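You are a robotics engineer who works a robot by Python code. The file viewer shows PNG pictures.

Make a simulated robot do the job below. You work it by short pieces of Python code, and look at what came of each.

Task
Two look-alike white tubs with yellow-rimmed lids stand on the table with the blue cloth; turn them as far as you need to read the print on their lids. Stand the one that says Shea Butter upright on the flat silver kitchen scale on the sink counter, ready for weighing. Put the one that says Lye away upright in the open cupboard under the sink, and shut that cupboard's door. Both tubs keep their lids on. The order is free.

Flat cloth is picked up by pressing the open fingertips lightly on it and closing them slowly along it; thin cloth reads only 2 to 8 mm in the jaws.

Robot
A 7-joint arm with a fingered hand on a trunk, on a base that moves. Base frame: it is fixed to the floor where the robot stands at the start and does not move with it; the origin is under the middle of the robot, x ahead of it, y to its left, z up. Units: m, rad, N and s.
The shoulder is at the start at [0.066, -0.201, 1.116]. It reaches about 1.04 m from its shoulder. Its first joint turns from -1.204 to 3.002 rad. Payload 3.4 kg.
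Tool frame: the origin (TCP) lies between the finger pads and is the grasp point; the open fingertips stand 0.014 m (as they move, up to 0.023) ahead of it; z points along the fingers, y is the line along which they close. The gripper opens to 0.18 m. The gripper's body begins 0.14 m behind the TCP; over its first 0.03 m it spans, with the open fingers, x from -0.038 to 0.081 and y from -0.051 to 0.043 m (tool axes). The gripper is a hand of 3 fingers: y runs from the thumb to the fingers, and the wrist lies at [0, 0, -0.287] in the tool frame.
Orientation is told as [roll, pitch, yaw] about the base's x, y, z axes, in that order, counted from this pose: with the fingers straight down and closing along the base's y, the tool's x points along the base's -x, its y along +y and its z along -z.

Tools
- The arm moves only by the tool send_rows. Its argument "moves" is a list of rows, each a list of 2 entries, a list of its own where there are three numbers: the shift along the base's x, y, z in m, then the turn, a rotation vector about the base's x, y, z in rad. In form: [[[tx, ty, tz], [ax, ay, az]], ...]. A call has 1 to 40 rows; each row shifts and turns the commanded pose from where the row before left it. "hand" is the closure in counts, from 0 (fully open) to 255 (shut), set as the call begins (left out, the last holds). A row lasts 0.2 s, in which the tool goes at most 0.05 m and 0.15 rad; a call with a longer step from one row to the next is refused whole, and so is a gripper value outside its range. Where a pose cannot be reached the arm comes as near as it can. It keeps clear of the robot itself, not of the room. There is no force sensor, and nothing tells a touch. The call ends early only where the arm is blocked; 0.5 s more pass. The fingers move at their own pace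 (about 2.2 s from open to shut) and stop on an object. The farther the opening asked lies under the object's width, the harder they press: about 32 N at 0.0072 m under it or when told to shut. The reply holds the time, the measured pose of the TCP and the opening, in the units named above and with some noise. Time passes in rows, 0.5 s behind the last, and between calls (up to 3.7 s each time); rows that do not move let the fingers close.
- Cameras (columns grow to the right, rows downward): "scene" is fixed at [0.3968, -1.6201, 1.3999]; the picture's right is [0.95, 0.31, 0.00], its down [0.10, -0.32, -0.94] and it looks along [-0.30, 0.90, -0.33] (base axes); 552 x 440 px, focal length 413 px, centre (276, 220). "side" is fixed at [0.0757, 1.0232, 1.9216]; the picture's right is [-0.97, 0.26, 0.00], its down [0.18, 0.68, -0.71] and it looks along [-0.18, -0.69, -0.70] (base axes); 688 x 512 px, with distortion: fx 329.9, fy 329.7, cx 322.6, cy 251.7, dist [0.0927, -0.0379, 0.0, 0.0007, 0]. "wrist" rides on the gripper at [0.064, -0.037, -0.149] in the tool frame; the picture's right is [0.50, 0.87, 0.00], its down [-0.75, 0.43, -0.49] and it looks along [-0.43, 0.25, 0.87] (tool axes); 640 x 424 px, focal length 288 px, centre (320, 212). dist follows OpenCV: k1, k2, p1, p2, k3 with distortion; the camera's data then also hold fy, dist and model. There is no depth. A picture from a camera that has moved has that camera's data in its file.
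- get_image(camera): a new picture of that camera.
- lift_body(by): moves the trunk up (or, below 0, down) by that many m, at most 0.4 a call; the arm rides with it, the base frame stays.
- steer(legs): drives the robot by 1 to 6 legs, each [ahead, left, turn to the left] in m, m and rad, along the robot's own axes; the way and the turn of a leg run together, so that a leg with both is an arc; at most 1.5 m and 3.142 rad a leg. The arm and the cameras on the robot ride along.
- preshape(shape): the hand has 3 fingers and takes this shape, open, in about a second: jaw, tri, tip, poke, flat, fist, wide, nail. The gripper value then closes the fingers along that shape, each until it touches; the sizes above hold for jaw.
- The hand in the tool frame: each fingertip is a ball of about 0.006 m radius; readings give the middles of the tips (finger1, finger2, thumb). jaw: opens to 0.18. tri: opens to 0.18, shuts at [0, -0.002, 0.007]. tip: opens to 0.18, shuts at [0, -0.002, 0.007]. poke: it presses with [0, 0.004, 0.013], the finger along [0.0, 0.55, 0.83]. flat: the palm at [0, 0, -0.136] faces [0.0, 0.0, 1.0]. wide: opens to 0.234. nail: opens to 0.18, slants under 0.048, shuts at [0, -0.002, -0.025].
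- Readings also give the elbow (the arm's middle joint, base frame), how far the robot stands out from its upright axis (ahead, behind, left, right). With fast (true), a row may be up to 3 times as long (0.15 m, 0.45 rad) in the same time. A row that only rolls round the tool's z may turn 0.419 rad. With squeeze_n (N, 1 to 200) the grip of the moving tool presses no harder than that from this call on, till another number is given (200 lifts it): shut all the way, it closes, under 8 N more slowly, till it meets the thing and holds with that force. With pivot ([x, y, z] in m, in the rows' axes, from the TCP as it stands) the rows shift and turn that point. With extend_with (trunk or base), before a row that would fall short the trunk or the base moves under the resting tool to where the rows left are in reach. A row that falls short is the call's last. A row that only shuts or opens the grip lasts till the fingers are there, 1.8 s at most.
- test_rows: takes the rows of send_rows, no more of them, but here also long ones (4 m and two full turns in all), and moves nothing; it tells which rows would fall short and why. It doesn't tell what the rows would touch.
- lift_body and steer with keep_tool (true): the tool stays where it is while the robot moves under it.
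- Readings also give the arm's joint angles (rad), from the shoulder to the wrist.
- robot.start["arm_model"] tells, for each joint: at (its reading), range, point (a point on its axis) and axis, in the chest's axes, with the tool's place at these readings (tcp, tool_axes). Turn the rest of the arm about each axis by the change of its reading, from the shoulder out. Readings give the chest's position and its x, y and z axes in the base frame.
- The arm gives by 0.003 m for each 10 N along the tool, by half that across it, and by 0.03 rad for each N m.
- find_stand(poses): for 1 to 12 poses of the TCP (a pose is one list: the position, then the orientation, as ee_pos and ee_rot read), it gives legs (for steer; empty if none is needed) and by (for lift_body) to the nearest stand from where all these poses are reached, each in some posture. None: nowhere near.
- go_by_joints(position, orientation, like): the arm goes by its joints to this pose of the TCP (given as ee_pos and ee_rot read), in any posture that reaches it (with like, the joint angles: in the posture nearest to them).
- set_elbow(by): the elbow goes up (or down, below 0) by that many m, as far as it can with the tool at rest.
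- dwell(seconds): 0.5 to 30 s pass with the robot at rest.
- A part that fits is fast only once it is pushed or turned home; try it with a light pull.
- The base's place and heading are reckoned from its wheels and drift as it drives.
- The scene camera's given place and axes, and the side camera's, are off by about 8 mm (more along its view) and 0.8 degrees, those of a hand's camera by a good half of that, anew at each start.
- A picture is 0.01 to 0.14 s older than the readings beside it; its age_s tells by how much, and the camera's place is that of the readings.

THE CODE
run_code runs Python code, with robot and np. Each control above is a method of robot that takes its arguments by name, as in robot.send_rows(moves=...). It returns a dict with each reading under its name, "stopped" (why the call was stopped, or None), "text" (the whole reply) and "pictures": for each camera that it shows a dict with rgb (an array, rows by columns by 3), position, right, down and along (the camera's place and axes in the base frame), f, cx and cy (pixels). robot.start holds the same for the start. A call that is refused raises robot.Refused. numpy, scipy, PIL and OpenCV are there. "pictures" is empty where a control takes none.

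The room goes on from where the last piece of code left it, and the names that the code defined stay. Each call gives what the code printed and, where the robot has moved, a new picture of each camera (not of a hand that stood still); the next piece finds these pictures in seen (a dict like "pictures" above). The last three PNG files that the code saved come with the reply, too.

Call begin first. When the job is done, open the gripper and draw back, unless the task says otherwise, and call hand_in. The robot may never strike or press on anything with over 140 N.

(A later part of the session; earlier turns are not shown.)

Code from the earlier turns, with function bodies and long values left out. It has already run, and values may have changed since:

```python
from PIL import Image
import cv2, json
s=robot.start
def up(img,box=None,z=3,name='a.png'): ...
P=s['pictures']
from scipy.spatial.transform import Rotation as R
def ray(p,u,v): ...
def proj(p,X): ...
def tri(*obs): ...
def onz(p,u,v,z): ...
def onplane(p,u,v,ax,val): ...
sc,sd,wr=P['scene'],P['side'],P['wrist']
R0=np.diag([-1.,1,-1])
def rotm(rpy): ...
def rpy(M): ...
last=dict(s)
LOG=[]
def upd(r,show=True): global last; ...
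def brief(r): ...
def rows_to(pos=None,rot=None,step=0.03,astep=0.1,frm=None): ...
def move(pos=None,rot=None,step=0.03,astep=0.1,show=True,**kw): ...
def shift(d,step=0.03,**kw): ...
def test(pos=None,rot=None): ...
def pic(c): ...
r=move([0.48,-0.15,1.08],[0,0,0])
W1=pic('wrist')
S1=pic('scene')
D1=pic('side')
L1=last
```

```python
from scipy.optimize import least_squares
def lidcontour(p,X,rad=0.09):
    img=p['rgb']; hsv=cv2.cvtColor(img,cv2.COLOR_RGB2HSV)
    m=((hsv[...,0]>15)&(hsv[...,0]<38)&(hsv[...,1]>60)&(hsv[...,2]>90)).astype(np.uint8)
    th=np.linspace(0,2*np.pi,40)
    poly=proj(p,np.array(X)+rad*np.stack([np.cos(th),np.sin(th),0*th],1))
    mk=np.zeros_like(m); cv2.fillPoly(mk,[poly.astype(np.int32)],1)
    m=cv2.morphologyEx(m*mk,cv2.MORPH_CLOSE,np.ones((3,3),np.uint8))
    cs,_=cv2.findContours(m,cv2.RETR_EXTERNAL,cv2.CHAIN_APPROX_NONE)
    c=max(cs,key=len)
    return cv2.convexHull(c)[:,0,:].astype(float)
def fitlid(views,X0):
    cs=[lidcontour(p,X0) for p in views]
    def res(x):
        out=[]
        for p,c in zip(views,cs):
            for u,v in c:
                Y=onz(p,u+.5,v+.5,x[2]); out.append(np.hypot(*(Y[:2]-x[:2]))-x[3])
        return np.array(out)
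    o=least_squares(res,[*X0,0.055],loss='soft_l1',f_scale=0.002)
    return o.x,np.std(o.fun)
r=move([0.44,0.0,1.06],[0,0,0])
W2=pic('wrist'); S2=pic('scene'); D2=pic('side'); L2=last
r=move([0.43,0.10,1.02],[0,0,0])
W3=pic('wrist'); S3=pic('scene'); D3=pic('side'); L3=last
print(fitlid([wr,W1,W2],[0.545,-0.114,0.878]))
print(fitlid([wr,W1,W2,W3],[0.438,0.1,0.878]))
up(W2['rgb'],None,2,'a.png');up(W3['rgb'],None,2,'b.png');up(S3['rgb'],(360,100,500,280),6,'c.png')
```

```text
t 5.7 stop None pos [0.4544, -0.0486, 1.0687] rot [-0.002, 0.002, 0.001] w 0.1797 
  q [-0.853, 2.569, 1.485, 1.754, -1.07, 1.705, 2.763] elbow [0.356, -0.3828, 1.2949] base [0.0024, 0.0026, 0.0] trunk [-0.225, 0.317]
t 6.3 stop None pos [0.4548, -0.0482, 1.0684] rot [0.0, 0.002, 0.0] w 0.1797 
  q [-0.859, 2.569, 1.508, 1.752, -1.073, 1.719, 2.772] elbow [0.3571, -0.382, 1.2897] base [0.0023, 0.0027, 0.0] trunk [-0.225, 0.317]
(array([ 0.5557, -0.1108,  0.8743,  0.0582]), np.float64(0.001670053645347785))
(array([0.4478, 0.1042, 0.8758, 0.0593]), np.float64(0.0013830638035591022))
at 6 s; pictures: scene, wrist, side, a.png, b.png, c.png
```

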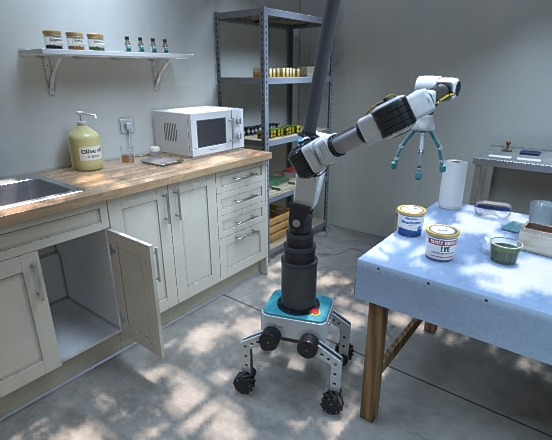

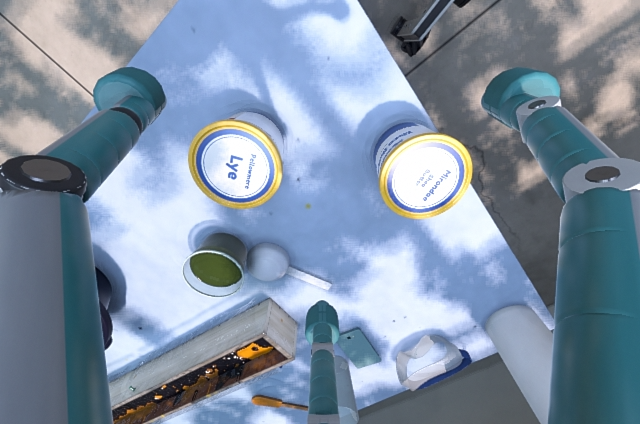

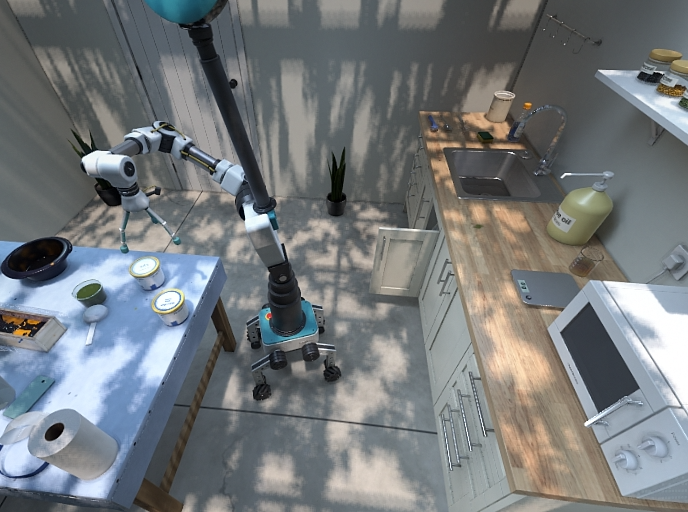

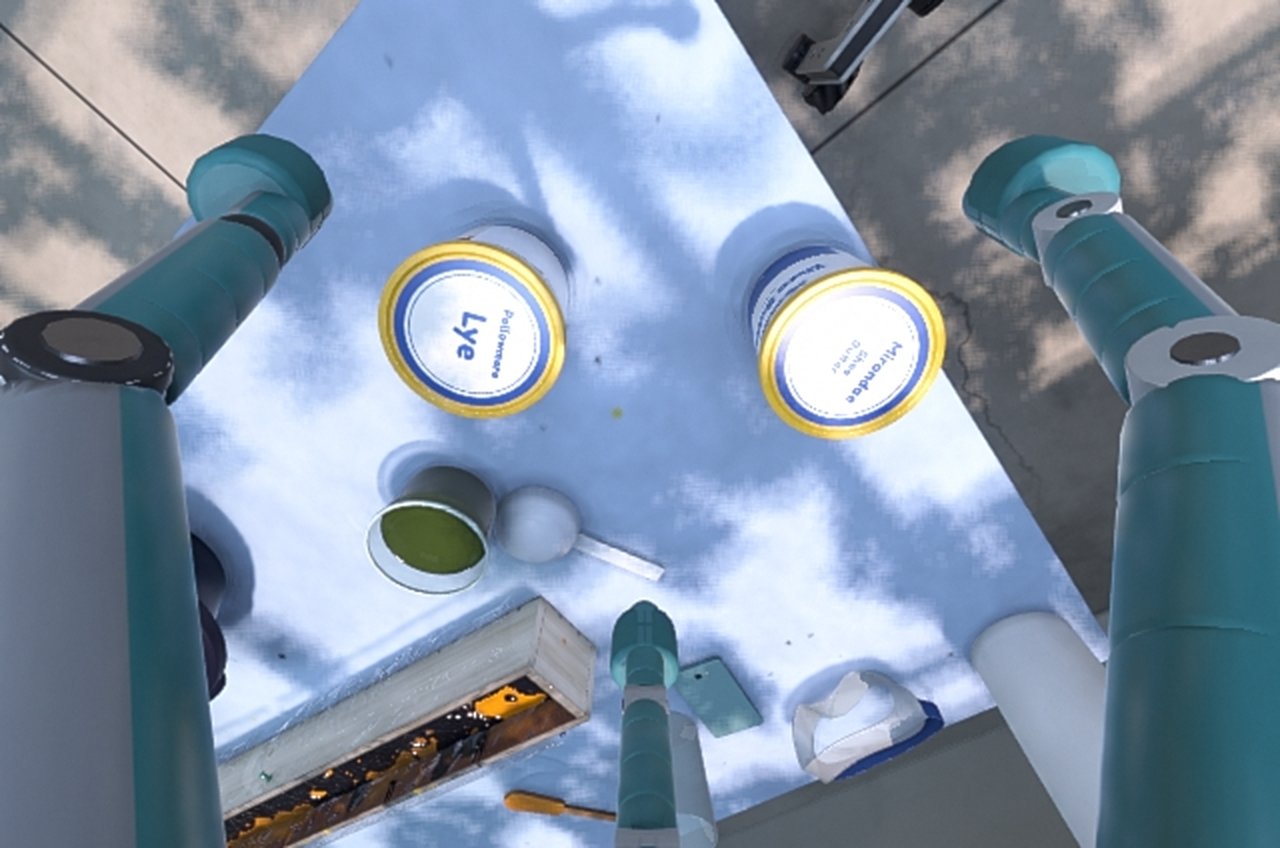

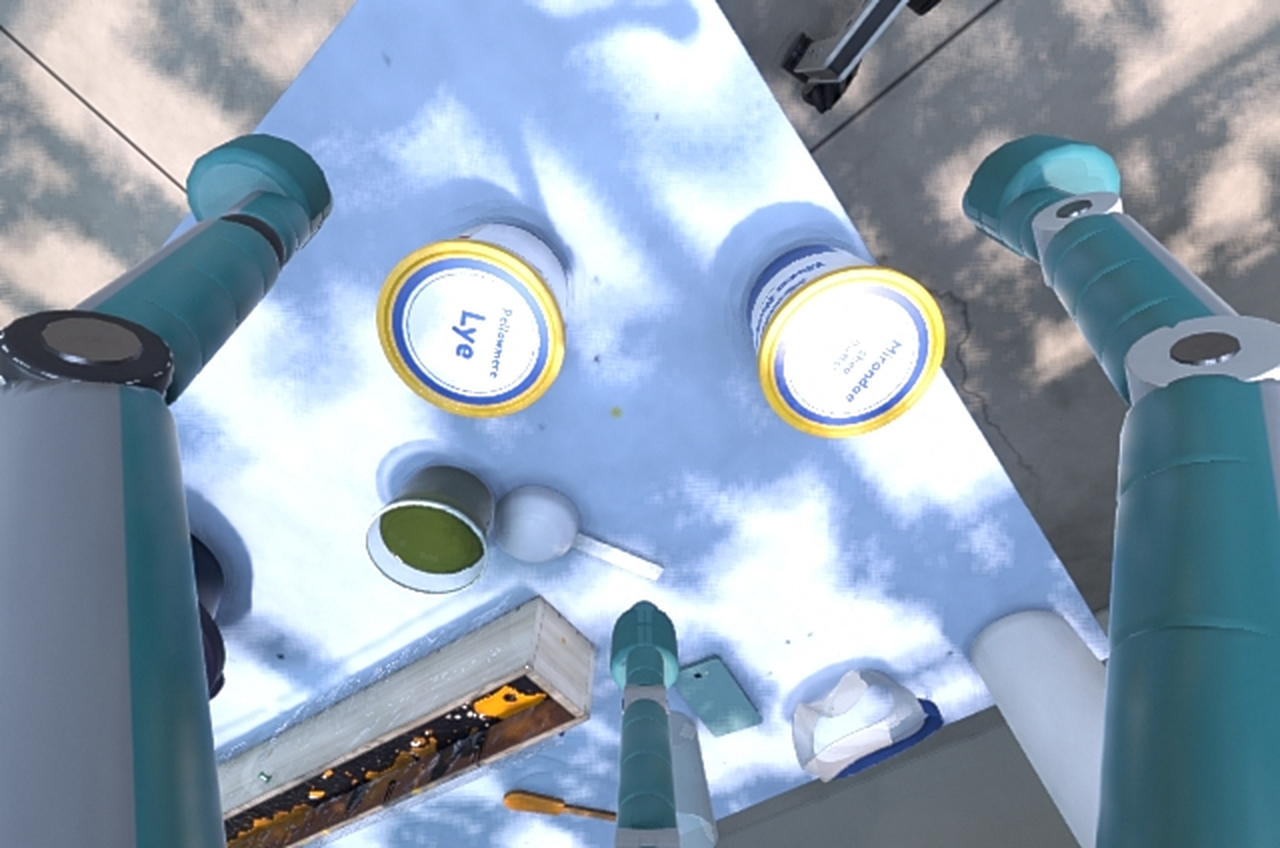

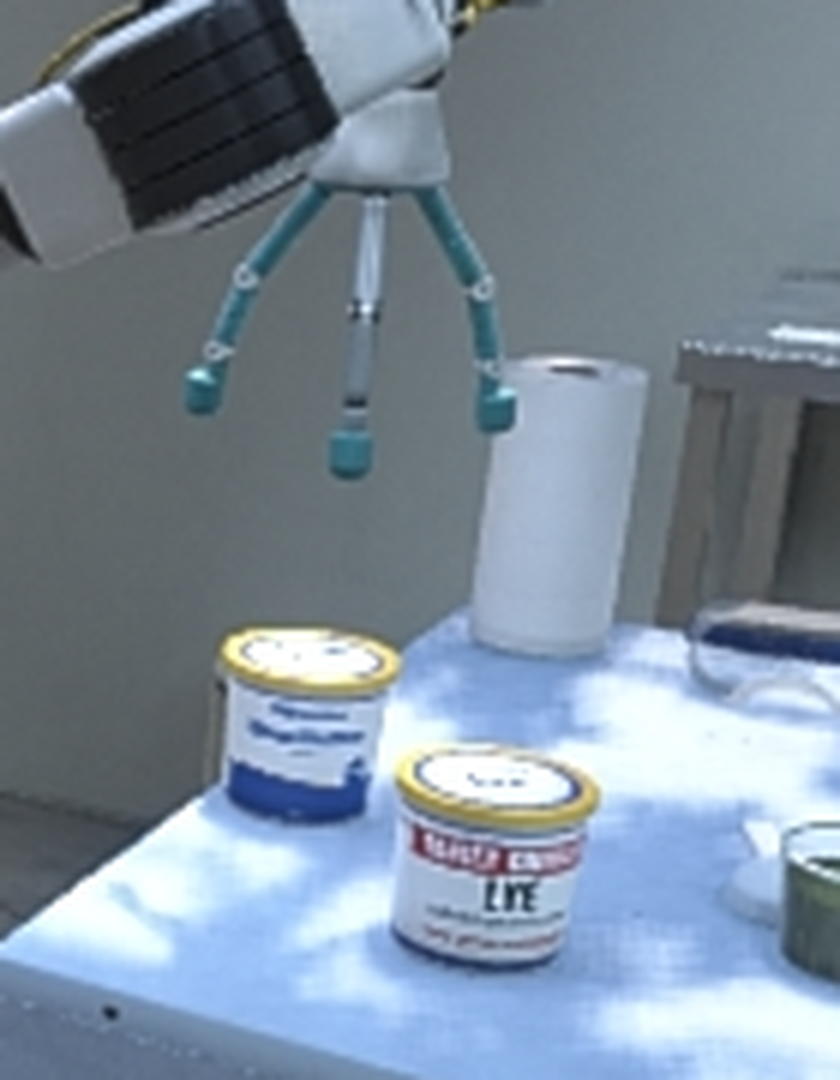

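```python
print(last['text'])
AM=s['arm_model']
q0=np.array(AM['at']); QR=np.array(AM['range']); PT=np.array(AM['point']); AX=np.array(AM['axis']); AX/=np.linalg.norm(AX,axis=1)[:,None]
TCP0=np.array(AM['tcp']); TA0=np.array(AM['tool_axes']).T
def fk_chest(q):
    M=np.eye(3); t=np.zeros(3); pts=[]
    for i in range(7):
        pts.append(M@PT[i]+t)
        Ri=R.from_rotvec(AX[i]*(q[i]-q0[i])).as_matrix()
        t=M@(PT[i]-Ri@PT[i])+t; M=M@Ri
    return M@TCP0+t, M@TA0, np.array(pts)
def chest(r=None):
    r=r or last
    return np.array(r['chest position']), np.array(r['chest axes']).T
def fk(q,ch=None):
    c,C=ch or chest()
    p,M,pts=fk_chest(q)
    return c+C@p, C@M, pts@C.T+c
p,M,pts=fk(last['joint angles']); print(p,rpy(M),pts)
for name,poses in [('shea',[[0.448,0.104,0.84,0,0,0],[0.448,0.104,1.08,0,0,0]]),('lye',[[0.556,-0.11,0.84,0,0,0],[0.556,-0.11,1.05,0,0,0]]),
  ('scale',[[-0.98,0.435,1.0,0,0,2.8],[-0.98,0.435,1.1,0,0,2.8]]),('cup',[[-1.1,-0.3,0.24,0,0,2.8],[-0.8,-0.42,0.3,0,0,2.8]])]:
    try: print(name,robot.find_stand(poses=poses)['text'])
    except Exception as e: print(name,e)
```

```text
t: 6.3
ee_pos: [0.4548, -0.0482, 1.0684]
ee_rot: [0.0, 0.002, 0.0]
gripper_width: 0.1797
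shape: jaw
fingertips: [[0.0833, 0.048, 0.007], [-0.0831, 0.0478, 0.007], [-0.0006, -0.096, 0.0066]]
joint angles: [-0.859, 2.569, 1.508, 1.752, -1.073, 1.719, 2.772]
elbow: [0.3571, -0.382, 1.2897]
out of reach, approached as far as the arm can: row 1 (row 1: joint 2 at its end (1 is at the shoulder); short by 0.026 m and 0.0 rad)
joints allow a turn about the tool's z of: [0.175, -5.76]
trunk travel left (down, up): [-0.225, 0.317]
robot x, y, heading: [0.0023, 0.0027, 0.0]
stands out: [0.565, 0.255, 0.238, 0.457]
chest position: [0.0525, -0.0042, 1.1158]
chest axes: [[0.9866, 0.0006, -0.1634], [0.0, 1.0, 0.0035], [0.1634, -0.0034, 0.9866]]
[ 0.4522 -0.0413  1.0694] [-0.0042 -0.0001  0.0008] [[ 0.0702 -0.1237  1.1135]
 [ 0.0703 -0.1986  1.1137]
 [ 0.153  -0.2611  1.1646]
 [ 0.3619 -0.3797  1.2905]
 [ 0.428  -0.287   1.322 ]
 [ 0.4522 -0.0401  1.3566]
 [ 0.4523 -0.0403  1.3016]]
shea legs: []
by: 0.0
lye legs: []
by: 0.0
scale legs: [[-0.375, 0.45, 0.0], [0.0, 0.0, -0.262]]
by: 0.2
cup legs: [[-0.45, 0.075, 0.0], [0.0, 0.0, -1.571]]
by: -0.2
at 6 s; pictures: scene, wrist, side
```

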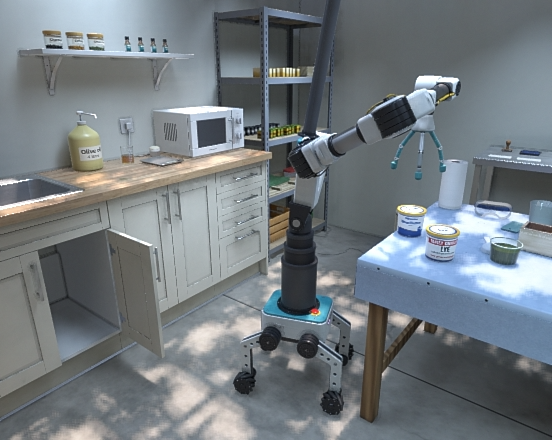

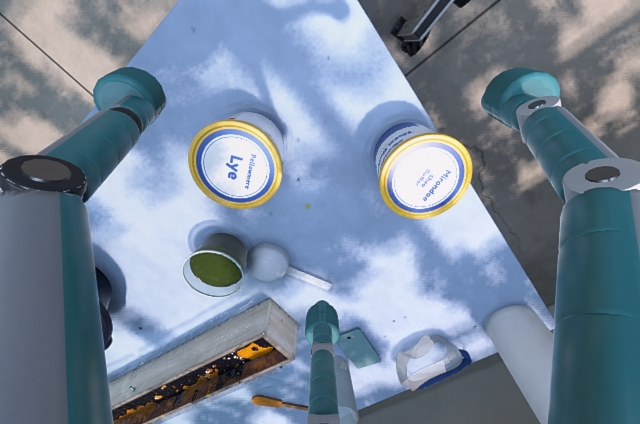

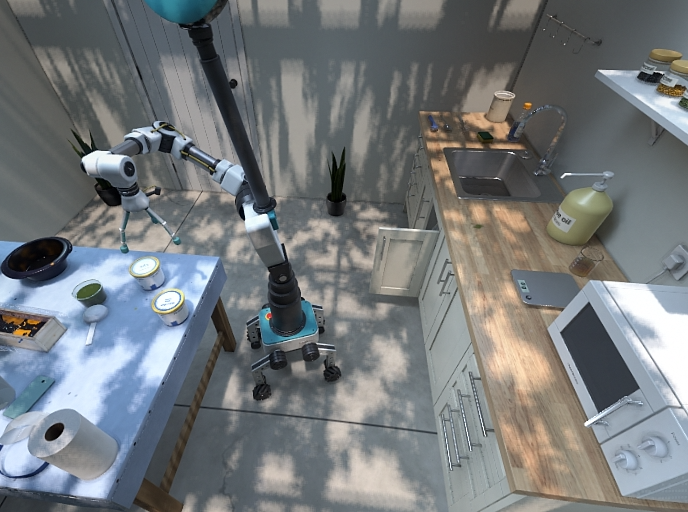

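```python
# table specks
print('yellow speck',tri((W1,903/2.5,544/2.5),(W2,616/2,413/2)))
print('speck',tri((W1,987/2.5,204/2.5),(W2,657/2,118/2),(wr,330+702/6,230+13/6)))
print('speck',tri((W1,896/2.5,389/2.5),(W2,597/2,279/2),(wr,330+515/6,230+261/6)))
print('scoop end',tri((W1,940/2.5,734/2.5),(W2,662/2,574/2),(wr,330+535/6,230+773/6)))
def grid(img,box,z,name,stepg=10,marks=None):
    im=Image.fromarray(img).crop(box); im=im.resize((int(im.width*z),int(im.height*z)),Image.BICUBIC)
    a=np.array(im).copy()
    for x in range((box[0]//stepg+1)*stepg,box[2],stepg):
        X=int((x-box[0])*z); cv2.line(a,(X,0),(X,8),(255,255,0),1); cv2.putText(a,str(x),(X-12,20),0,0.4,(255,255,0),1)
    for y in range((box[1]//stepg+1)*stepg,box[3],stepg):
        Y=int((y-box[1])*z); cv2.line(a,(0,Y),(8,Y),(255,255,0),1); cv2.putText(a,str(y),(10,Y+4),0,0.4,(255,255,0),1)
    if marks is not None:
        for u,v in marks: cv2.circle(a,(int((u-box[0])*z),int((v-box[1])*z)),2,(255,0,0),-1)
    Image.fromarray(a).save(name)
def tips(r):
    return np.array(r['ee_pos'])+np.array(r['fingertips'])@rotm(r['ee_rot']).T
def circ(c,r,n=40):
    th=np.linspace(0,2*np.pi,n,endpoint=False); return np.array(c)+r*np.stack([np.cos(th),np.sin(th),0*th],1)
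LYE=np.array([0.5557,-0.1108,0.875]); SHEA=np.array([0.4478,0.1042,0.875])
pts=np.vstack([tips(L1),circ(LYE,.059),circ(SHEA,.059)])
grid(S1['rgb'],(340,130,500,280),8,'a.png',marks=proj(S1,pts))
grid(D1['rgb'],(90,190,240,340),8,'b.png',marks=proj(D1,pts))
pts=np.vstack([circ(LYE,.059),circ(SHEA,.059),circ(LYE-[0,0,.11],.05),circ(SHEA-[0,0,.11],.05)])
grid(wr['rgb'],(340,230,570,360),6,'c.png',marks=proj(wr,pts))
```

```text
yellow speck (array([0.6092, 0.0171, 0.7701]), array([0.0002, 0.0002]))
speck (array([ 0.3947, -0.0695,  0.7693]), array([0.0003, 0.0005, 0.0006]))
speck (array([ 0.5141, -0.0532,  0.7691]), array([0.0004, 0.0012, 0.0015]))
scoop end (array([0.749 , 0.1487, 0.7745]), array([0.0007, 0.0007, 0.0007]))
at 6 s; pictures: a.png, b.png, c.png
```

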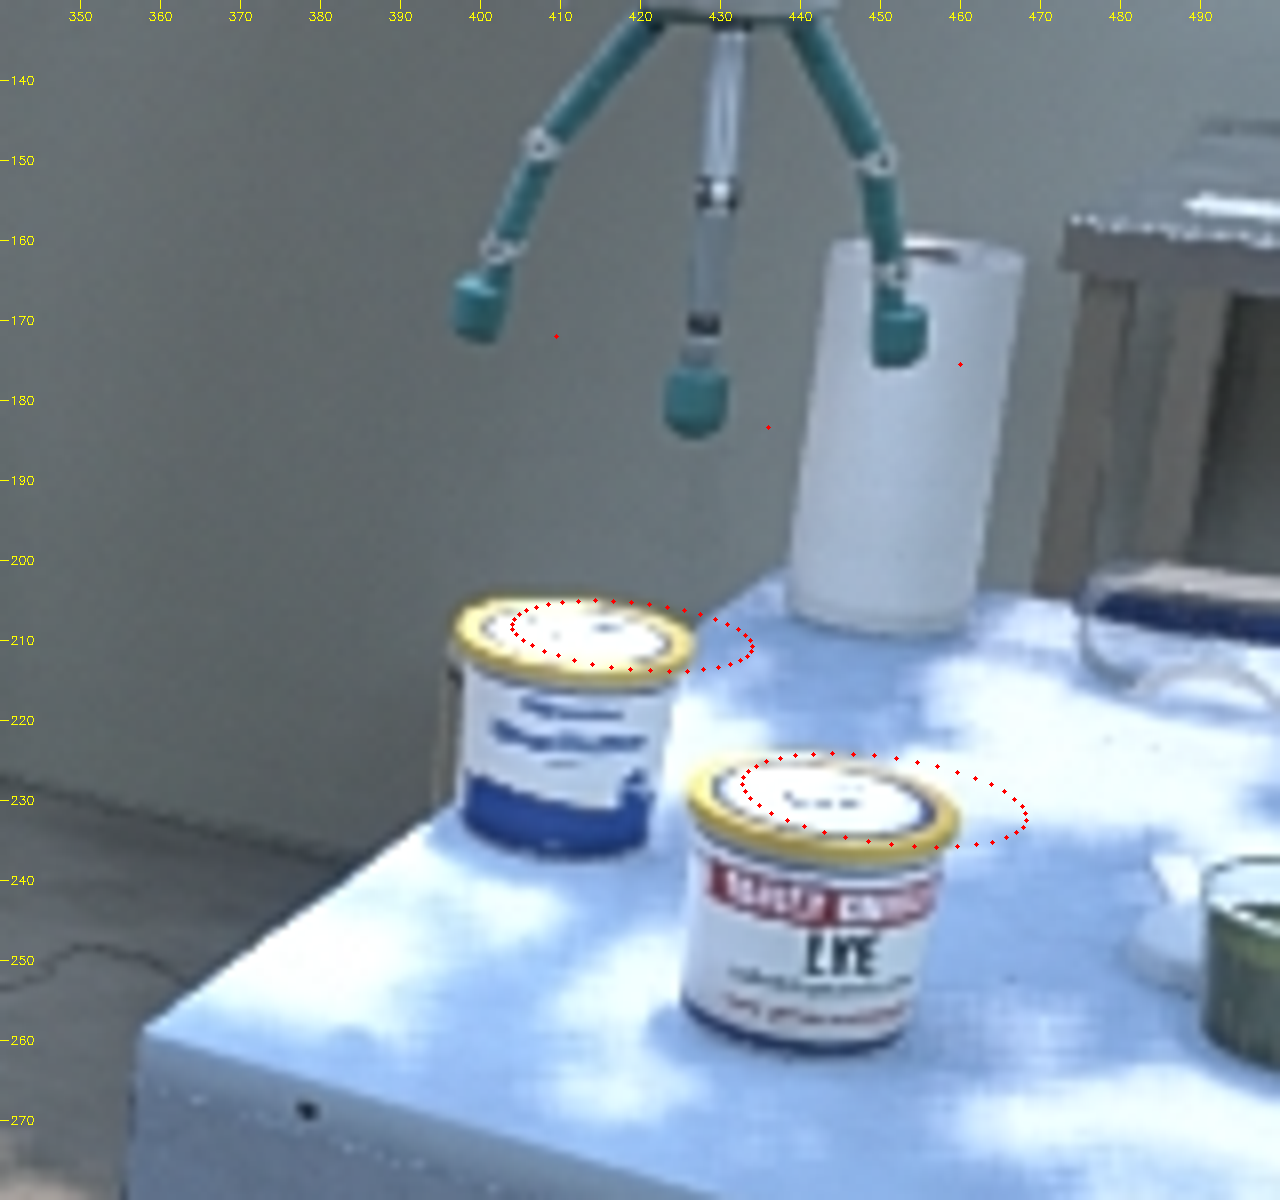

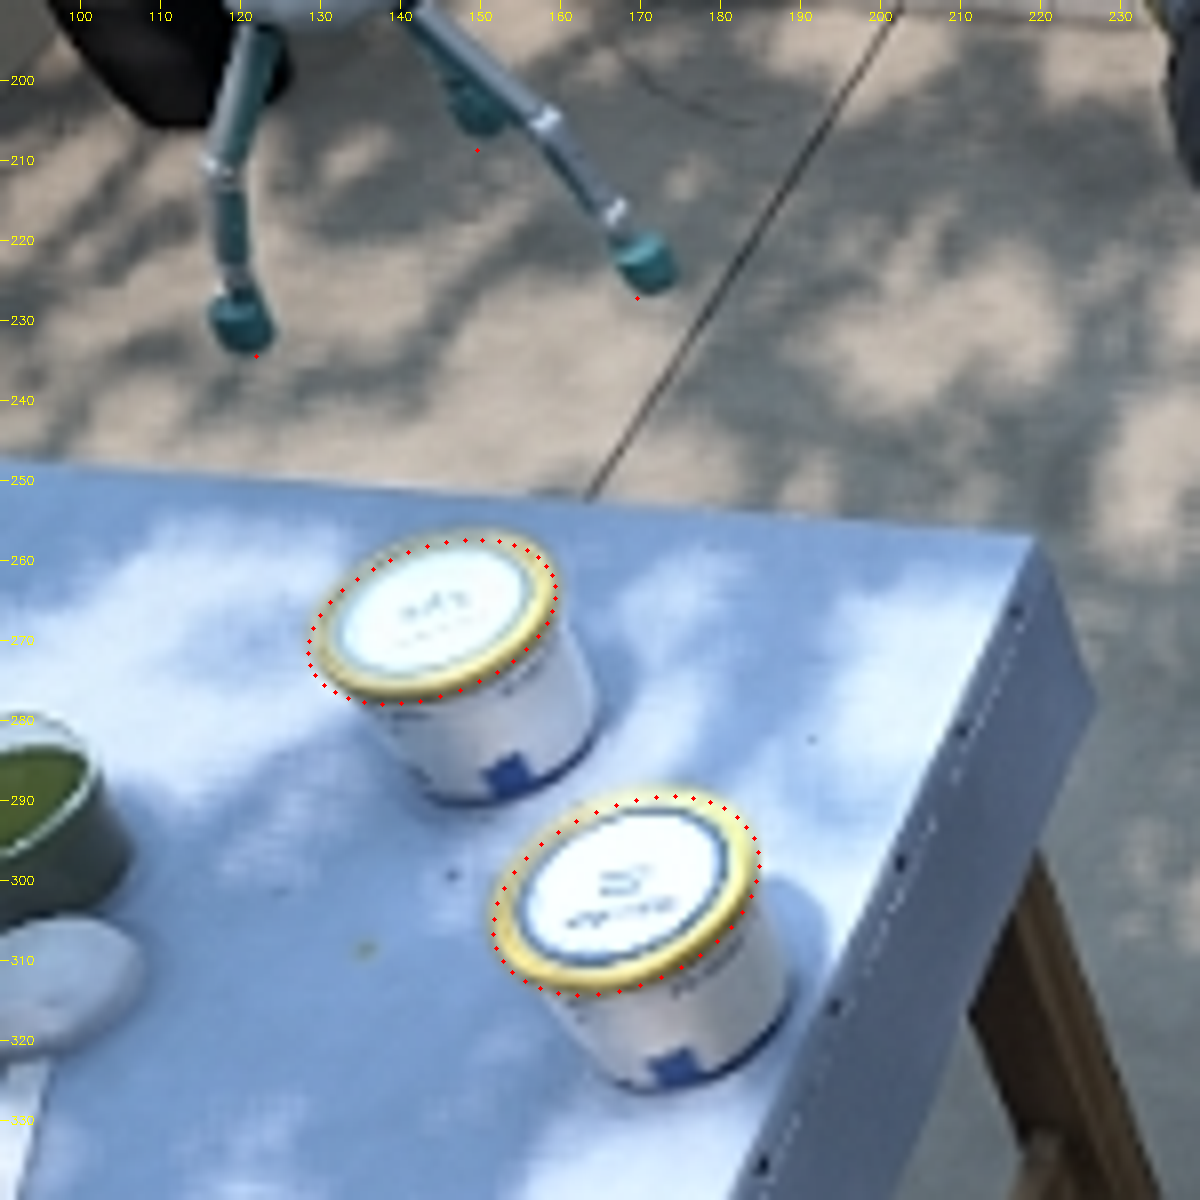

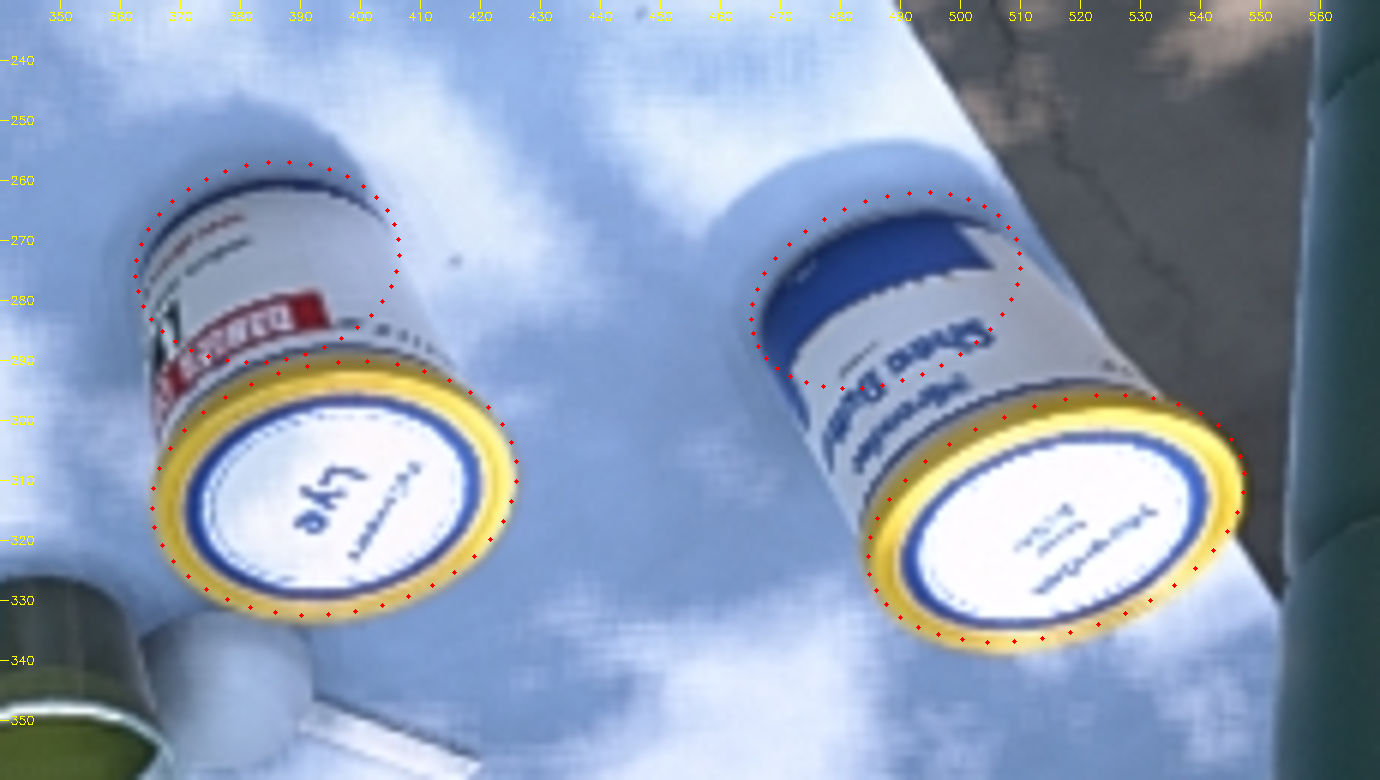

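```python
def adj(p,x):
    q=dict(p); Q=R.from_rotvec(x[:3]).as_matrix()
    for k in('right','down','along'): q[k]=Q@np.array(p[k])
    q['position']=np.array(p['position'])+x[3:6]; return q
def padc(r): # pad centres (approx): a little outside and behind the tip balls
    f=np.array(r['fingertips']).copy(); n=f[:,:2]/np.linalg.norm(f[:,:2],axis=1)[:,None]
    f[:,:2]+=0.003*n; f[:,2]-=0.006
    return np.array(r['ee_pos'])+f@rotm(r['ee_rot']).T
pc1=padc(L1); pc0=padc(s)
known_sc=[(LYE,(340+823/8,130+810/8)),(SHEA,(340+574/8,130+642/8)),(pc1[0],(340+478/8,130+310/8)),(pc1[1],(340+899/8,130+336/8)),(pc1[2],(340+696/8,130+402/8)),
 (pc0[0],(849/2.5,428/2.5)),(pc0[1],(997/2.5,436/2.5)),(pc0[2],(908/2.5,462/2.5))]
known_sd=[(LYE,(90+434/8,190+615/8)),(SHEA,(90+625/8,190+891/8)),(pc1[0],(90+648/8,190+263/8)),(pc1[1],(90+241/8,190+320/8)),
 (np.array([0.6092,0.0171,0.7701]),(90+364/8,190+949/8)),(np.array([0.3947,-0.0695,0.7693]),(90+812/8,190+739/8)),(np.array([0.5141,-0.0532,0.7691]),(90+452/8,190+875/8)),
 (pc0[0],(467/2.2,376/2.2)),(pc0[1],(374/2.2,386/2.2)),(pc0[2],(422/2.2,344/2.2))]
pairs={'tcorner':((340+143/8,130+1030/8),(90+1034/8,190+537/8)),
'doortop':((905/6,200+270/6),(350+147/5,180+239/5)),
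'doorbot':((985/6,200+943/6),(350+97/5,180+566/5)),
'hingetop':((650/6,200+175/6),(350+445/5,180+258/5)),
'ccorner':((60+1271/6,100+328/6),(1130/2.2,1078/2.2)),
'oiltop':((60+119/6,100+70/6),(1338/2.2,382/2.2)),
'oilspout':((60+217/6,100+108/6),(1236/2.2,391/2.2)),
'mwcorner':((60+778/6,100+87/6),(350+1200/5,180+502/5)),
'mwbot':((60+797/6,100+341/6),(350+989/5,180+745/5)),
'scalec':((60+615/6,100+388/6),(350+806/5,180+448/5)),
'sink':((60+145/6,100+541/6),(350+542/5,180+94/5)),
'paper':((1139/2.5,403/2.5),(120/2.2,950/2.2)),
'wheelFR':((832/2.5,1008/2.5),(560/2.2,745/2.2)),
'wheelFL':((862/2.5,882/2.5),(576/2.2,858/2.2))}
def res(x):
    a,b=adj(sc,x[:6]),adj(sd,x[6:]); o=[]
    for X,uv in known_sc: o+=list((proj(a,X)[0]-uv)/0.8)
    for X,uv in known_sd: o+=list((proj(b,X)[0]-uv)/0.8)
    for k,(p1,p2) in pairs.items():
        X,_=tri((a,*p1),(b,*p2)); o+=list((proj(a,X)[0]-p1)/0.8)+list((proj(b,X)[0]-p2)/0.8)
    for y in (x[:6],x[6:]): o+=list(y[:3]/0.012)+list(y[3:]/0.009)
    return np.array(o)
o=least_squares(res,np.zeros(12),loss='soft_l1'); print(o.x,np.std(o.fun))
XS,XD=o.x[:6],o.x[6:]
SC,SD=adj(sc,XS),adj(sd,XD)
G={}
for k,(p1,p2) in pairs.items():
    X,e=tri((SC,*p1),(SD,*p2)); G[k]=X; print(k,X,e)
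# counter front top edge in side camera
e=[onz(SD,u/2.2,v/2.2,G['ccorner'][2]) for u,v in[(923,245),(1130,1078)]]; print(e, np.degrees(np.arctan2(*(e[1]-e[0])[:2])))
e=[onz(SD,u/2.2,v/2.2,0.77) for u,v in[(484,565),(232,1100)]]; print(e, np.degrees(np.arctan2(*(e[1]-e[0])[:2])))
```

```text
[ 0.0003  0.0049 -0.0152  0.0077  0.0143 -0.006   0.0107  0.0027  0.0041
  0.0045 -0.0248 -0.0066] 2.3348734092307453
tcorner [ 0.2747 -0.2055  0.7609] [0.0004 0.0004]
doortop [-0.5718 -0.2485  0.7305] [0.0012 0.0012]
doorbot [-0.5743 -0.24    0.1633] [0.0007 0.0007]
hingetop [-0.868  -0.1405  0.7298] [0.0008 0.0008]
ccorner [-0.4239  0.9365  0.907 ] [0.0003 0.0003]
oiltop [-1.2257  0.1923  1.2207] [0.0002 0.0002]
oilspout [-1.0874  0.1433  1.1968] [0. 0.]
mwcorner [-0.8057  0.5836  1.182 ] [0.0009 0.0009]
mwbot [-0.806   0.5864  0.9355] [0.0012 0.0012]
scalec [-0.8563  0.3317  0.9379] [0.0017 0.0017]
sink [-0.9395 -0.1689  0.9142] [0.0031 0.0031]
paper [0.6403 0.5525 0.9958] [0.0001 0.0001]
wheelFR [ 0.2069 -0.167   0.0458] [0.0012 0.0012]
wheelFL [0.2037 0.1705 0.0632] [0.0029 0.0029]
[array([-1.2299, -1.2028,  0.907 ]), array([-0.4236,  0.9366,  0.907 ])] 20.65102023916737
[array([ 0.2693, -0.1972,  0.77  ]), array([0.5966, 0.6673, 0.77  ])] 20.735365265849808
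at 6 s; pictures: none, as the robot has not moved
```

```python
TH=np.radians(-20.7); U=np.array([np.cos(TH),np.sin(TH),0]); V=np.array([-np.sin(TH),np.cos(TH),0])
def room(X): X=np.array(X); return np.array([X@U,X@V,X[2]])
def base(u,v,z=0): return u*U+v*V+np.array([0,0,z])
for k,X in G.items(): print(k,room(X))
print('shea',room(SHEA),'lye',room(LYE))
def brief(r):
    print('t',r['t'],'stop',r['stopped'],'pos',r['ee_pos'],'rot',r['ee_rot'],'w',r['gripper_width'],'\n  q',r['joint angles'],'elbow',r['elbow'],'base',r['robot x, y, heading'],'trunk',r['trunk travel left (down, up)'])
    std=('t:','ee_pos','ee_rot','gripper_width','shape','fingertips','joint angles','elbow:','joints allow','trunk travel','robot x','stands out','chest ')
    for l in r['text'].split('\n'):
        if not l.startswith(std): print('  !!',l)
r=move([0.42,-0.40,1.08],[0,0,0])
r=upd(robot.lift_body(by=0.15)); print(r['text'])
def ik(p,M,qi,ch=None,w=0.0):
    def f(q):
        a,B,_=fk(q,ch)
        return np.r_[(a-p),0.3*R.from_matrix(B@M.T).as_rotvec(),w*(q-qi)]
    o=least_squares(f,np.clip(qi,QR[:,0]+1e-3,QR[:,1]-1e-3),bounds=(QR[:,0],QR[:,1]),xtol=1e-6,ftol=1e-8,max_nfev=60)
    return o.x,np.linalg.norm(o.fun[:6])
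def margin(q): return np.min(np.minimum(q-QR[:,0],QR[:,1]-q))
rng=np.random.default_rng(0)
def sols(p,rot,ch=None,n=40):
    out=[]
    for i in range(n):
        q,e=ik(np.array(p),rotm(rot),rng.uniform(QR[:,0],QR[:,1]),ch)
        if e<1e-3: out.append((margin(q),q,fk(q,ch)[2][3]))
    out.sort(key=lambda a:-a[0]); return out
for m,q,e in sols(last['ee_pos'],[0,0,0])[:15]: print(round(m,2),q.round(2),e.round(2))
```

```text
tcorner [ 0.3296 -0.0951  0.7609]
doortop [-0.447  -0.4345  0.7305]
doorbot [-0.4524 -0.4275  0.1633]
hingetop [-0.7624 -0.4382  0.7298]
ccorner [-0.7276  0.7262  0.907 ]
oiltop [-1.2145 -0.2534  1.2207]
oilspout [-1.0679 -0.2503  1.1968]
mwcorner [-0.96    0.2611  1.182 ]
mwbot [-0.9612  0.2636  0.9355]
scalec [-0.9182  0.0076  0.9379]
sink [-0.8192 -0.4901  0.9142]
paper [0.4037 0.7432 0.9958]
wheelFR [ 0.2525 -0.0831  0.0458]
wheelFL [0.1303 0.2315 0.0632]
shea [0.3821 0.2558 0.875 ] lye [0.559  0.0928 0.875 ]
t 9.2 stop None pos [0.4195, -0.3988, 1.0788] rot [0.003, 0.0, 0.002] w 0.1797 
  q [-0.412, 1.827, 1.087, 1.765, -1.237, 2.004, 2.032] elbow [0.1457, -0.5649, 1.2113] base [0.0023, 0.0027, 0.0] trunk [-0.225, 0.317]
t 11.7 stop None pos [0.4191, -0.3988, 1.2302] rot [0.004, -0.006, 0.002] w 0.1797 
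  q [-0.094, 2.143, 0.293, 1.688, -0.993, 1.628, 1.826] elbow [0.0838, -0.5209, 1.4798] base [0.0023, 0.0027, 0.0] trunk [-0.375, 0.167]
t: 11.7
ee_pos: [0.4191, -0.3988, 1.2302]
ee_rot: [0.004, -0.006, 0.002]
gripper_width: 0.1797
shape: jaw
fingertips: [[0.0833, 0.048, 0.007], [-0.0831, 0.0478, 0.007], [-0.0006, -0.096, 0.0066]]
joint angles: [-0.094, 2.143, 0.293, 1.688, -0.993, 1.628, 1.826]
elbow: [0.0838, -0.5209, 1.4798]
trunk travel left (down, up): [-0.375, 0.167]
robot x, y, heading: [0.0023, 0.0027, 0.0]
stands out: [0.512, 0.256, 0.238, 0.608]
chest position: [0.0091, -0.007, 1.2689]
chest axes: [[0.9997, 0.0002, -0.0258], [0.0, 1.0, 0.0056], [0.0258, -0.0056, 0.9997]]
0.38 [-0.07  2.19  0.22  1.67 -0.95  1.59  1.78] [ 0.08 -0.51  1.49]
0.37 [-0.07  2.2   0.2   1.68 -0.94  1.58  1.77] [ 0.08 -0.51  1.5 ]
0.25 [ 0.01  2.32  0.25  1.98  2.34 -1.46 -1.1 ] [ 0.06 -0.48  1.54]
0.24 [-0.26  2.01  0.57  1.66 -1.12  1.77  1.89] [ 0.1  -0.54  1.43]
0.18 [-0.35  1.97  0.71  1.65 -1.17  1.83  1.92] [ 0.11 -0.55  1.42]
0.14 [ 2.7   1.2  -2.3   1.65 -1.2   1.87  1.93] [ 0.12 -0.55  1.4 ]
0.12 [-0.46  1.9   1.03  2.01  2.07 -1.88 -0.82] [ 0.11 -0.56  1.39]
0.11 [-0.51  1.92  0.93  1.65 -1.22  1.9   1.94] [ 0.12 -0.55  1.39]
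0.11 [ 2.73 -0.29  2.12  1.94  0.55  1.25  0.42] [ 0.2  -0.12  1.6 ]
0.1 [ 2.59  1.23 -2.16  1.65 -1.24  1.91  1.95] [ 0.12 -0.56  1.39]
0.09 [ 2.7  -0.32  2.08  1.95  0.59  1.27  0.39] [ 0.21 -0.11  1.6 ]
0.08 [ 2.65 -0.33  2.31  1.72 -2.53 -1.32 -2.44] [ 0.23 -0.1   1.58]
0.06 [ 2.63 -0.34  2.28  1.72 -2.51 -1.33 -2.46] [ 0.24 -0.1   1.58]
0.02 [ 2.38  1.26 -1.88  1.64 -1.3   1.99  1.98] [ 0.14 -0.56  1.37]
0.01 [-0.    2.55 -0.2   1.73 -0.59  1.31  1.49] [ 0.07 -0.42  1.58]
at 12 s; pictures: scene, wrist, side
```

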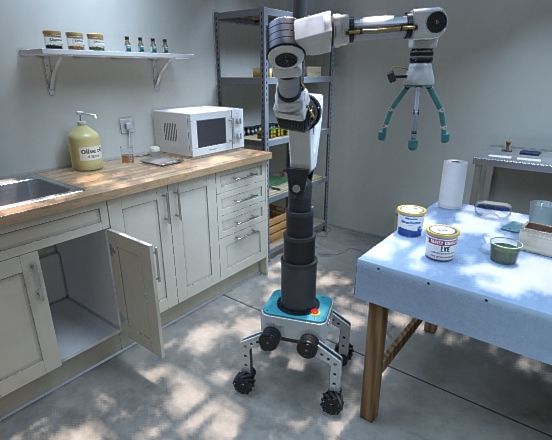

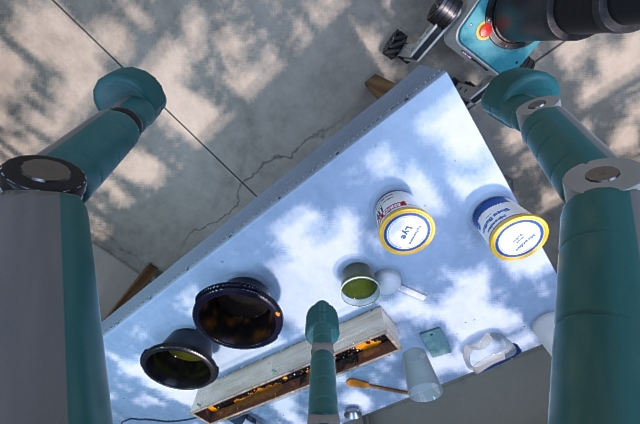

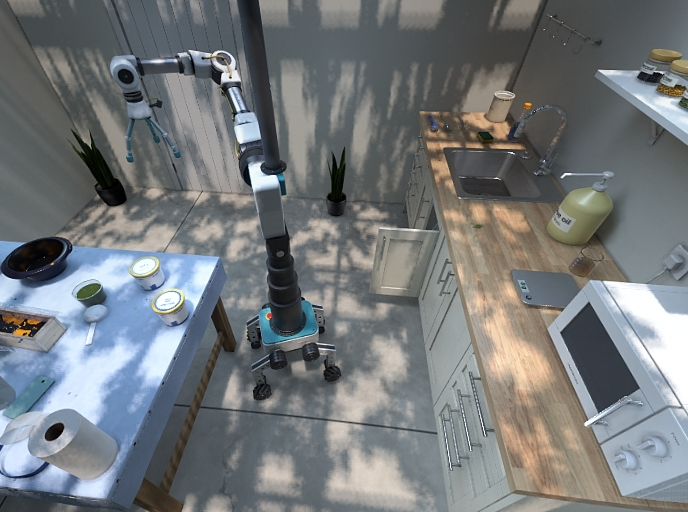

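```python
W4=seen['wrist']
for p in ([0.52,-0.2,0.85],[0.52,-0.2,1.1],[0.45,-0.35,1.1],[0.6,-0.3,1.0]):
    print(p)
    for m,q,e in sols(p,[0,0,0],n=40)[:7]: print('  ',round(m,2),q.round(2),e.round(2))
```

```text
[0.52, -0.2, 0.85]
   0.64 [ 1.42  0.85 -1.67  1.62 -1.7   1.35  2.36] [ 0.3  -0.47  1.22]
   0.61 [ 1.36  0.85 -1.58  1.62 -1.73  1.39  2.35] [ 0.3  -0.47  1.2 ]
   0.59 [ 1.33  0.85 -1.53  1.62 -1.75  1.42  2.35] [ 0.29 -0.47  1.2 ]
   0.5 [ 1.65  0.84 -2.    2.01  1.43 -1.2  -0.38] [ 0.31 -0.47  1.27]
   0.45 [ 1.13  0.83 -1.24  1.63 -1.88  1.56  2.31] [ 0.28 -0.47  1.15]
   0.43 [ 1.09  0.83 -1.2   1.63 -1.9   1.58  2.3 ] [ 0.28 -0.46  1.14]
   0.3 [ 0.93  0.81 -1.1   1.99  1.15 -1.71 -0.52] [ 0.26 -0.46  1.1 ]
[0.52, -0.2, 1.1]
   0.5 [ 2.21  0.82 -2.    2.01  1.96 -1.44 -0.5 ] [ 0.27 -0.46  1.42]
   0.49 [ 2.26  0.8  -2.07  2.01  1.98 -1.4  -0.52] [ 0.26 -0.46  1.43]
   0.33 [ 1.88  0.86 -1.67  1.63 -1.38  1.67  2.35] [ 0.29 -0.47  1.34]
   0.27 [ 1.78  0.89 -1.47  2.02  1.78 -1.74 -0.42] [ 0.29 -0.48  1.32]
   0.26 [ 1.78  0.86 -1.52  1.63 -1.44  1.75  2.36] [ 0.3  -0.47  1.32]
   0.19 [-0.87  2.38  0.89  1.65 -1.1   1.38  2.25] [ 0.27 -0.45  1.44]
   0.16 [-0.82  2.4   0.82  1.65 -1.06  1.34  2.22] [ 0.27 -0.44  1.45]
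[0.45, -0.35, 1.1]
   0.47 [-0.44  2.1   0.42  1.8  -1.13  1.38  1.99] [ 0.14 -0.53  1.44]
   0.46 [-0.66  1.97  0.77  1.79 -1.26  1.54  2.06] [ 0.15 -0.55  1.39]
   0.36 [-0.37  2.11  0.5   2.15  2.02 -1.35 -0.8 ] [ 0.13 -0.52  1.45]
   0.35 [-0.49  2.    0.69  2.16  1.95 -1.47 -0.75] [ 0.14 -0.54  1.41]
   0.35 [-0.34  2.21  0.24  1.81 -1.02  1.26  1.92] [ 0.14 -0.5   1.48]
   0.35 [ 2.36  1.24 -2.1   2.16  1.88 -1.62 -0.71] [ 0.15 -0.56  1.36]
   0.3 [ 2.4   1.2  -2.27  1.79 -1.29  1.59  2.07] [ 0.15 -0.55  1.37]
[0.6, -0.3, 1.0]
   0.52 [ 1.97  0.87 -2.05  1.73  1.79 -1.36 -0.79] [ 0.28 -0.48  1.36]
   0.4 [ 1.61  0.92 -1.54  1.73  1.58 -1.61 -0.76] [ 0.28 -0.49  1.27]
   0.23 [ 1.37  0.86 -1.15  1.33 -1.77  1.78  1.99] [ 0.3  -0.47  1.22]
   0.2 [ 1.34  0.85 -1.09  1.34 -1.81  1.8   1.99] [ 0.3  -0.47  1.21]
   0.14 [ 2.21  0.72 -2.43  1.72  2.   -1.13 -0.87] [ 0.29 -0.44  1.43]
   0.11 [-0.94  2.45  0.54  1.37 -0.94  1.13  1.86] [ 0.3  -0.43  1.42]
   0.11 [ 2.23 -0.29  2.42  1.69  0.92  0.97  0.64] [ 0.34 -0.11  1.47]
at 12 s; pictures: none, as the robot has not moved
```

```python
try:
    r=upd(robot.go_by_joints(position=[0.52,-0.22,1.15],orientation=[0,0,0],like=[2.1,0.86,-1.85,1.63,-1.28,1.6,2.3])); print(r['text'])
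except robot.Refused as e: print('refused',e)
```

```text
t 17.6 stop None pos [0.5194, -0.2216, 1.1488] rot [0.0, 0.005, -0.003] w 0.1797 
  q [2.117, 0.852, -1.881, 1.597, -1.234, 1.658, 2.279] elbow [0.2717, -0.4695, 1.4017] base [0.0024, 0.0027, 0.0] trunk [-0.375, 0.167]
t: 17.6
ee_pos: [0.5194, -0.2216, 1.1488]
ee_rot: [0.0, 0.005, -0.003]
gripper_width: 0.1797
shape: jaw
fingertips: [[0.0833, 0.048, 0.007], [-0.0831, 0.0478, 0.007], [-0.0006, -0.096, 0.0066]]
joint angles: [2.117, 0.852, -1.881, 1.597, -1.234, 1.658, 2.279]
elbow: [0.2717, -0.4695, 1.4017]
trunk travel left (down, up): [-0.375, 0.167]
robot x, y, heading: [0.0024, 0.0027, 0.0]
stands out: [0.613, 0.256, 0.238, 0.557]
chest position: [0.0112, -0.0058, 1.2706]
chest axes: [[0.9997, 0.0001, -0.0258], [0.0, 1.0, 0.0045], [0.0258, -0.0045, 0.9997]]
at 18 s; pictures: scene, wrist, side
```

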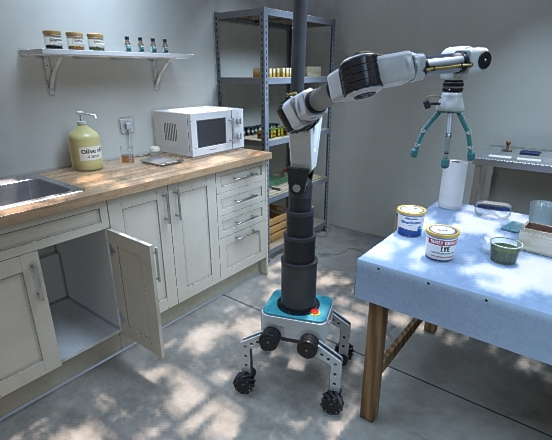

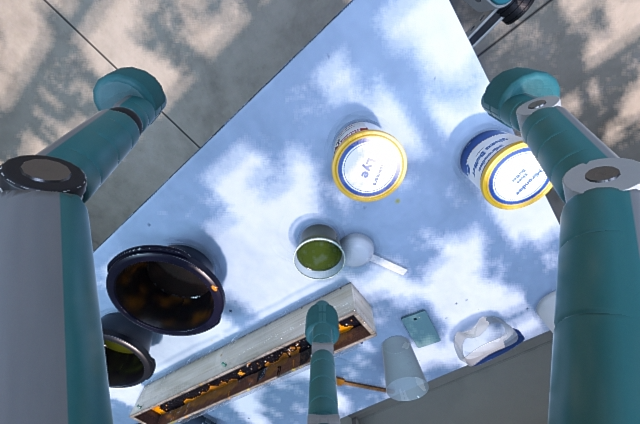

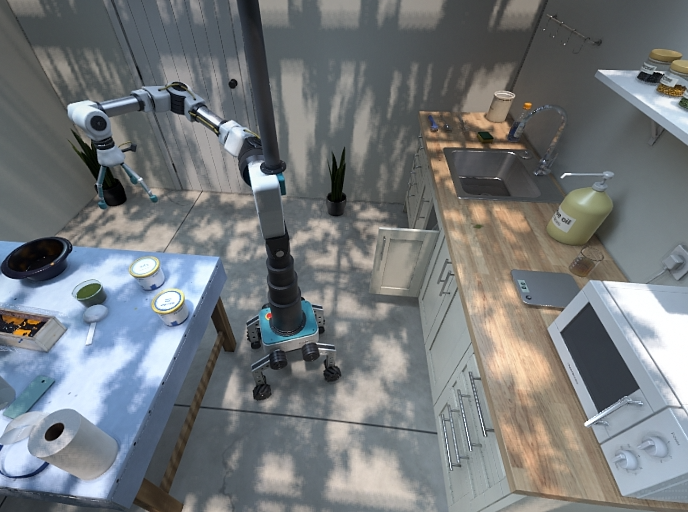

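```python
W5=seen['wrist']
print(fitlid([wr,W1,W2,W4,W5],LYE))
r=upd(robot.steer(legs=[[-0.10,0.27,0]]))
W6=pic('wrist')
r=move([SHEA[0],SHEA[1],1.05],[0,0,0])
W7=pic('wrist')
r=move([SHEA[0],SHEA[1],0.97],[0,0,0])
W8=pic('wrist')
print(fitlid([W6,W7,W8],SHEA))
up(W8['rgb'],None,2,'a.png')
```

```text
(array([ 0.5564, -0.1106,  0.8734,  0.0582]), np.float64(0.0016882560836965757))
t 20.6 stop None pos [0.4186, 0.0369, 1.1477] rot [0.011, -0.001, -0.002] w 0.1797 
  q [2.115, 0.866, -1.881, 1.599, -1.239, 1.655, 2.269] elbow [0.1674, -0.2086, 1.3993] base [-0.0996, 0.2685, -0.001] trunk [-0.377, 0.165]
t 22.3 stop None pos [0.4459, 0.1017, 1.051] rot [-0.001, 0.001, -0.003] w 0.1797 
  q [1.946, 0.716, -1.906, 1.571, -1.312, 1.482, 2.37] elbow [0.2199, -0.17, 1.3672] base [-0.1024, 0.2629, -0.004] trunk [-0.377, 0.165]
t 24.6 stop None pos [0.4516, 0.112, 0.9715] rot [-0.011, 0.002, 0.001] w 0.1797 
  q [1.84, 0.695, -1.962, 1.564, -1.388, 1.353, 2.384] elbow [0.232, -0.1582, 1.335] base [-0.1012, 0.2657, -0.001] trunk [-0.377, 0.165]
(array([0.4468, 0.1038, 0.8756, 0.0572]), np.float64(0.001538693608614363))
at 25 s; pictures: scene, wrist, side, a.png
```

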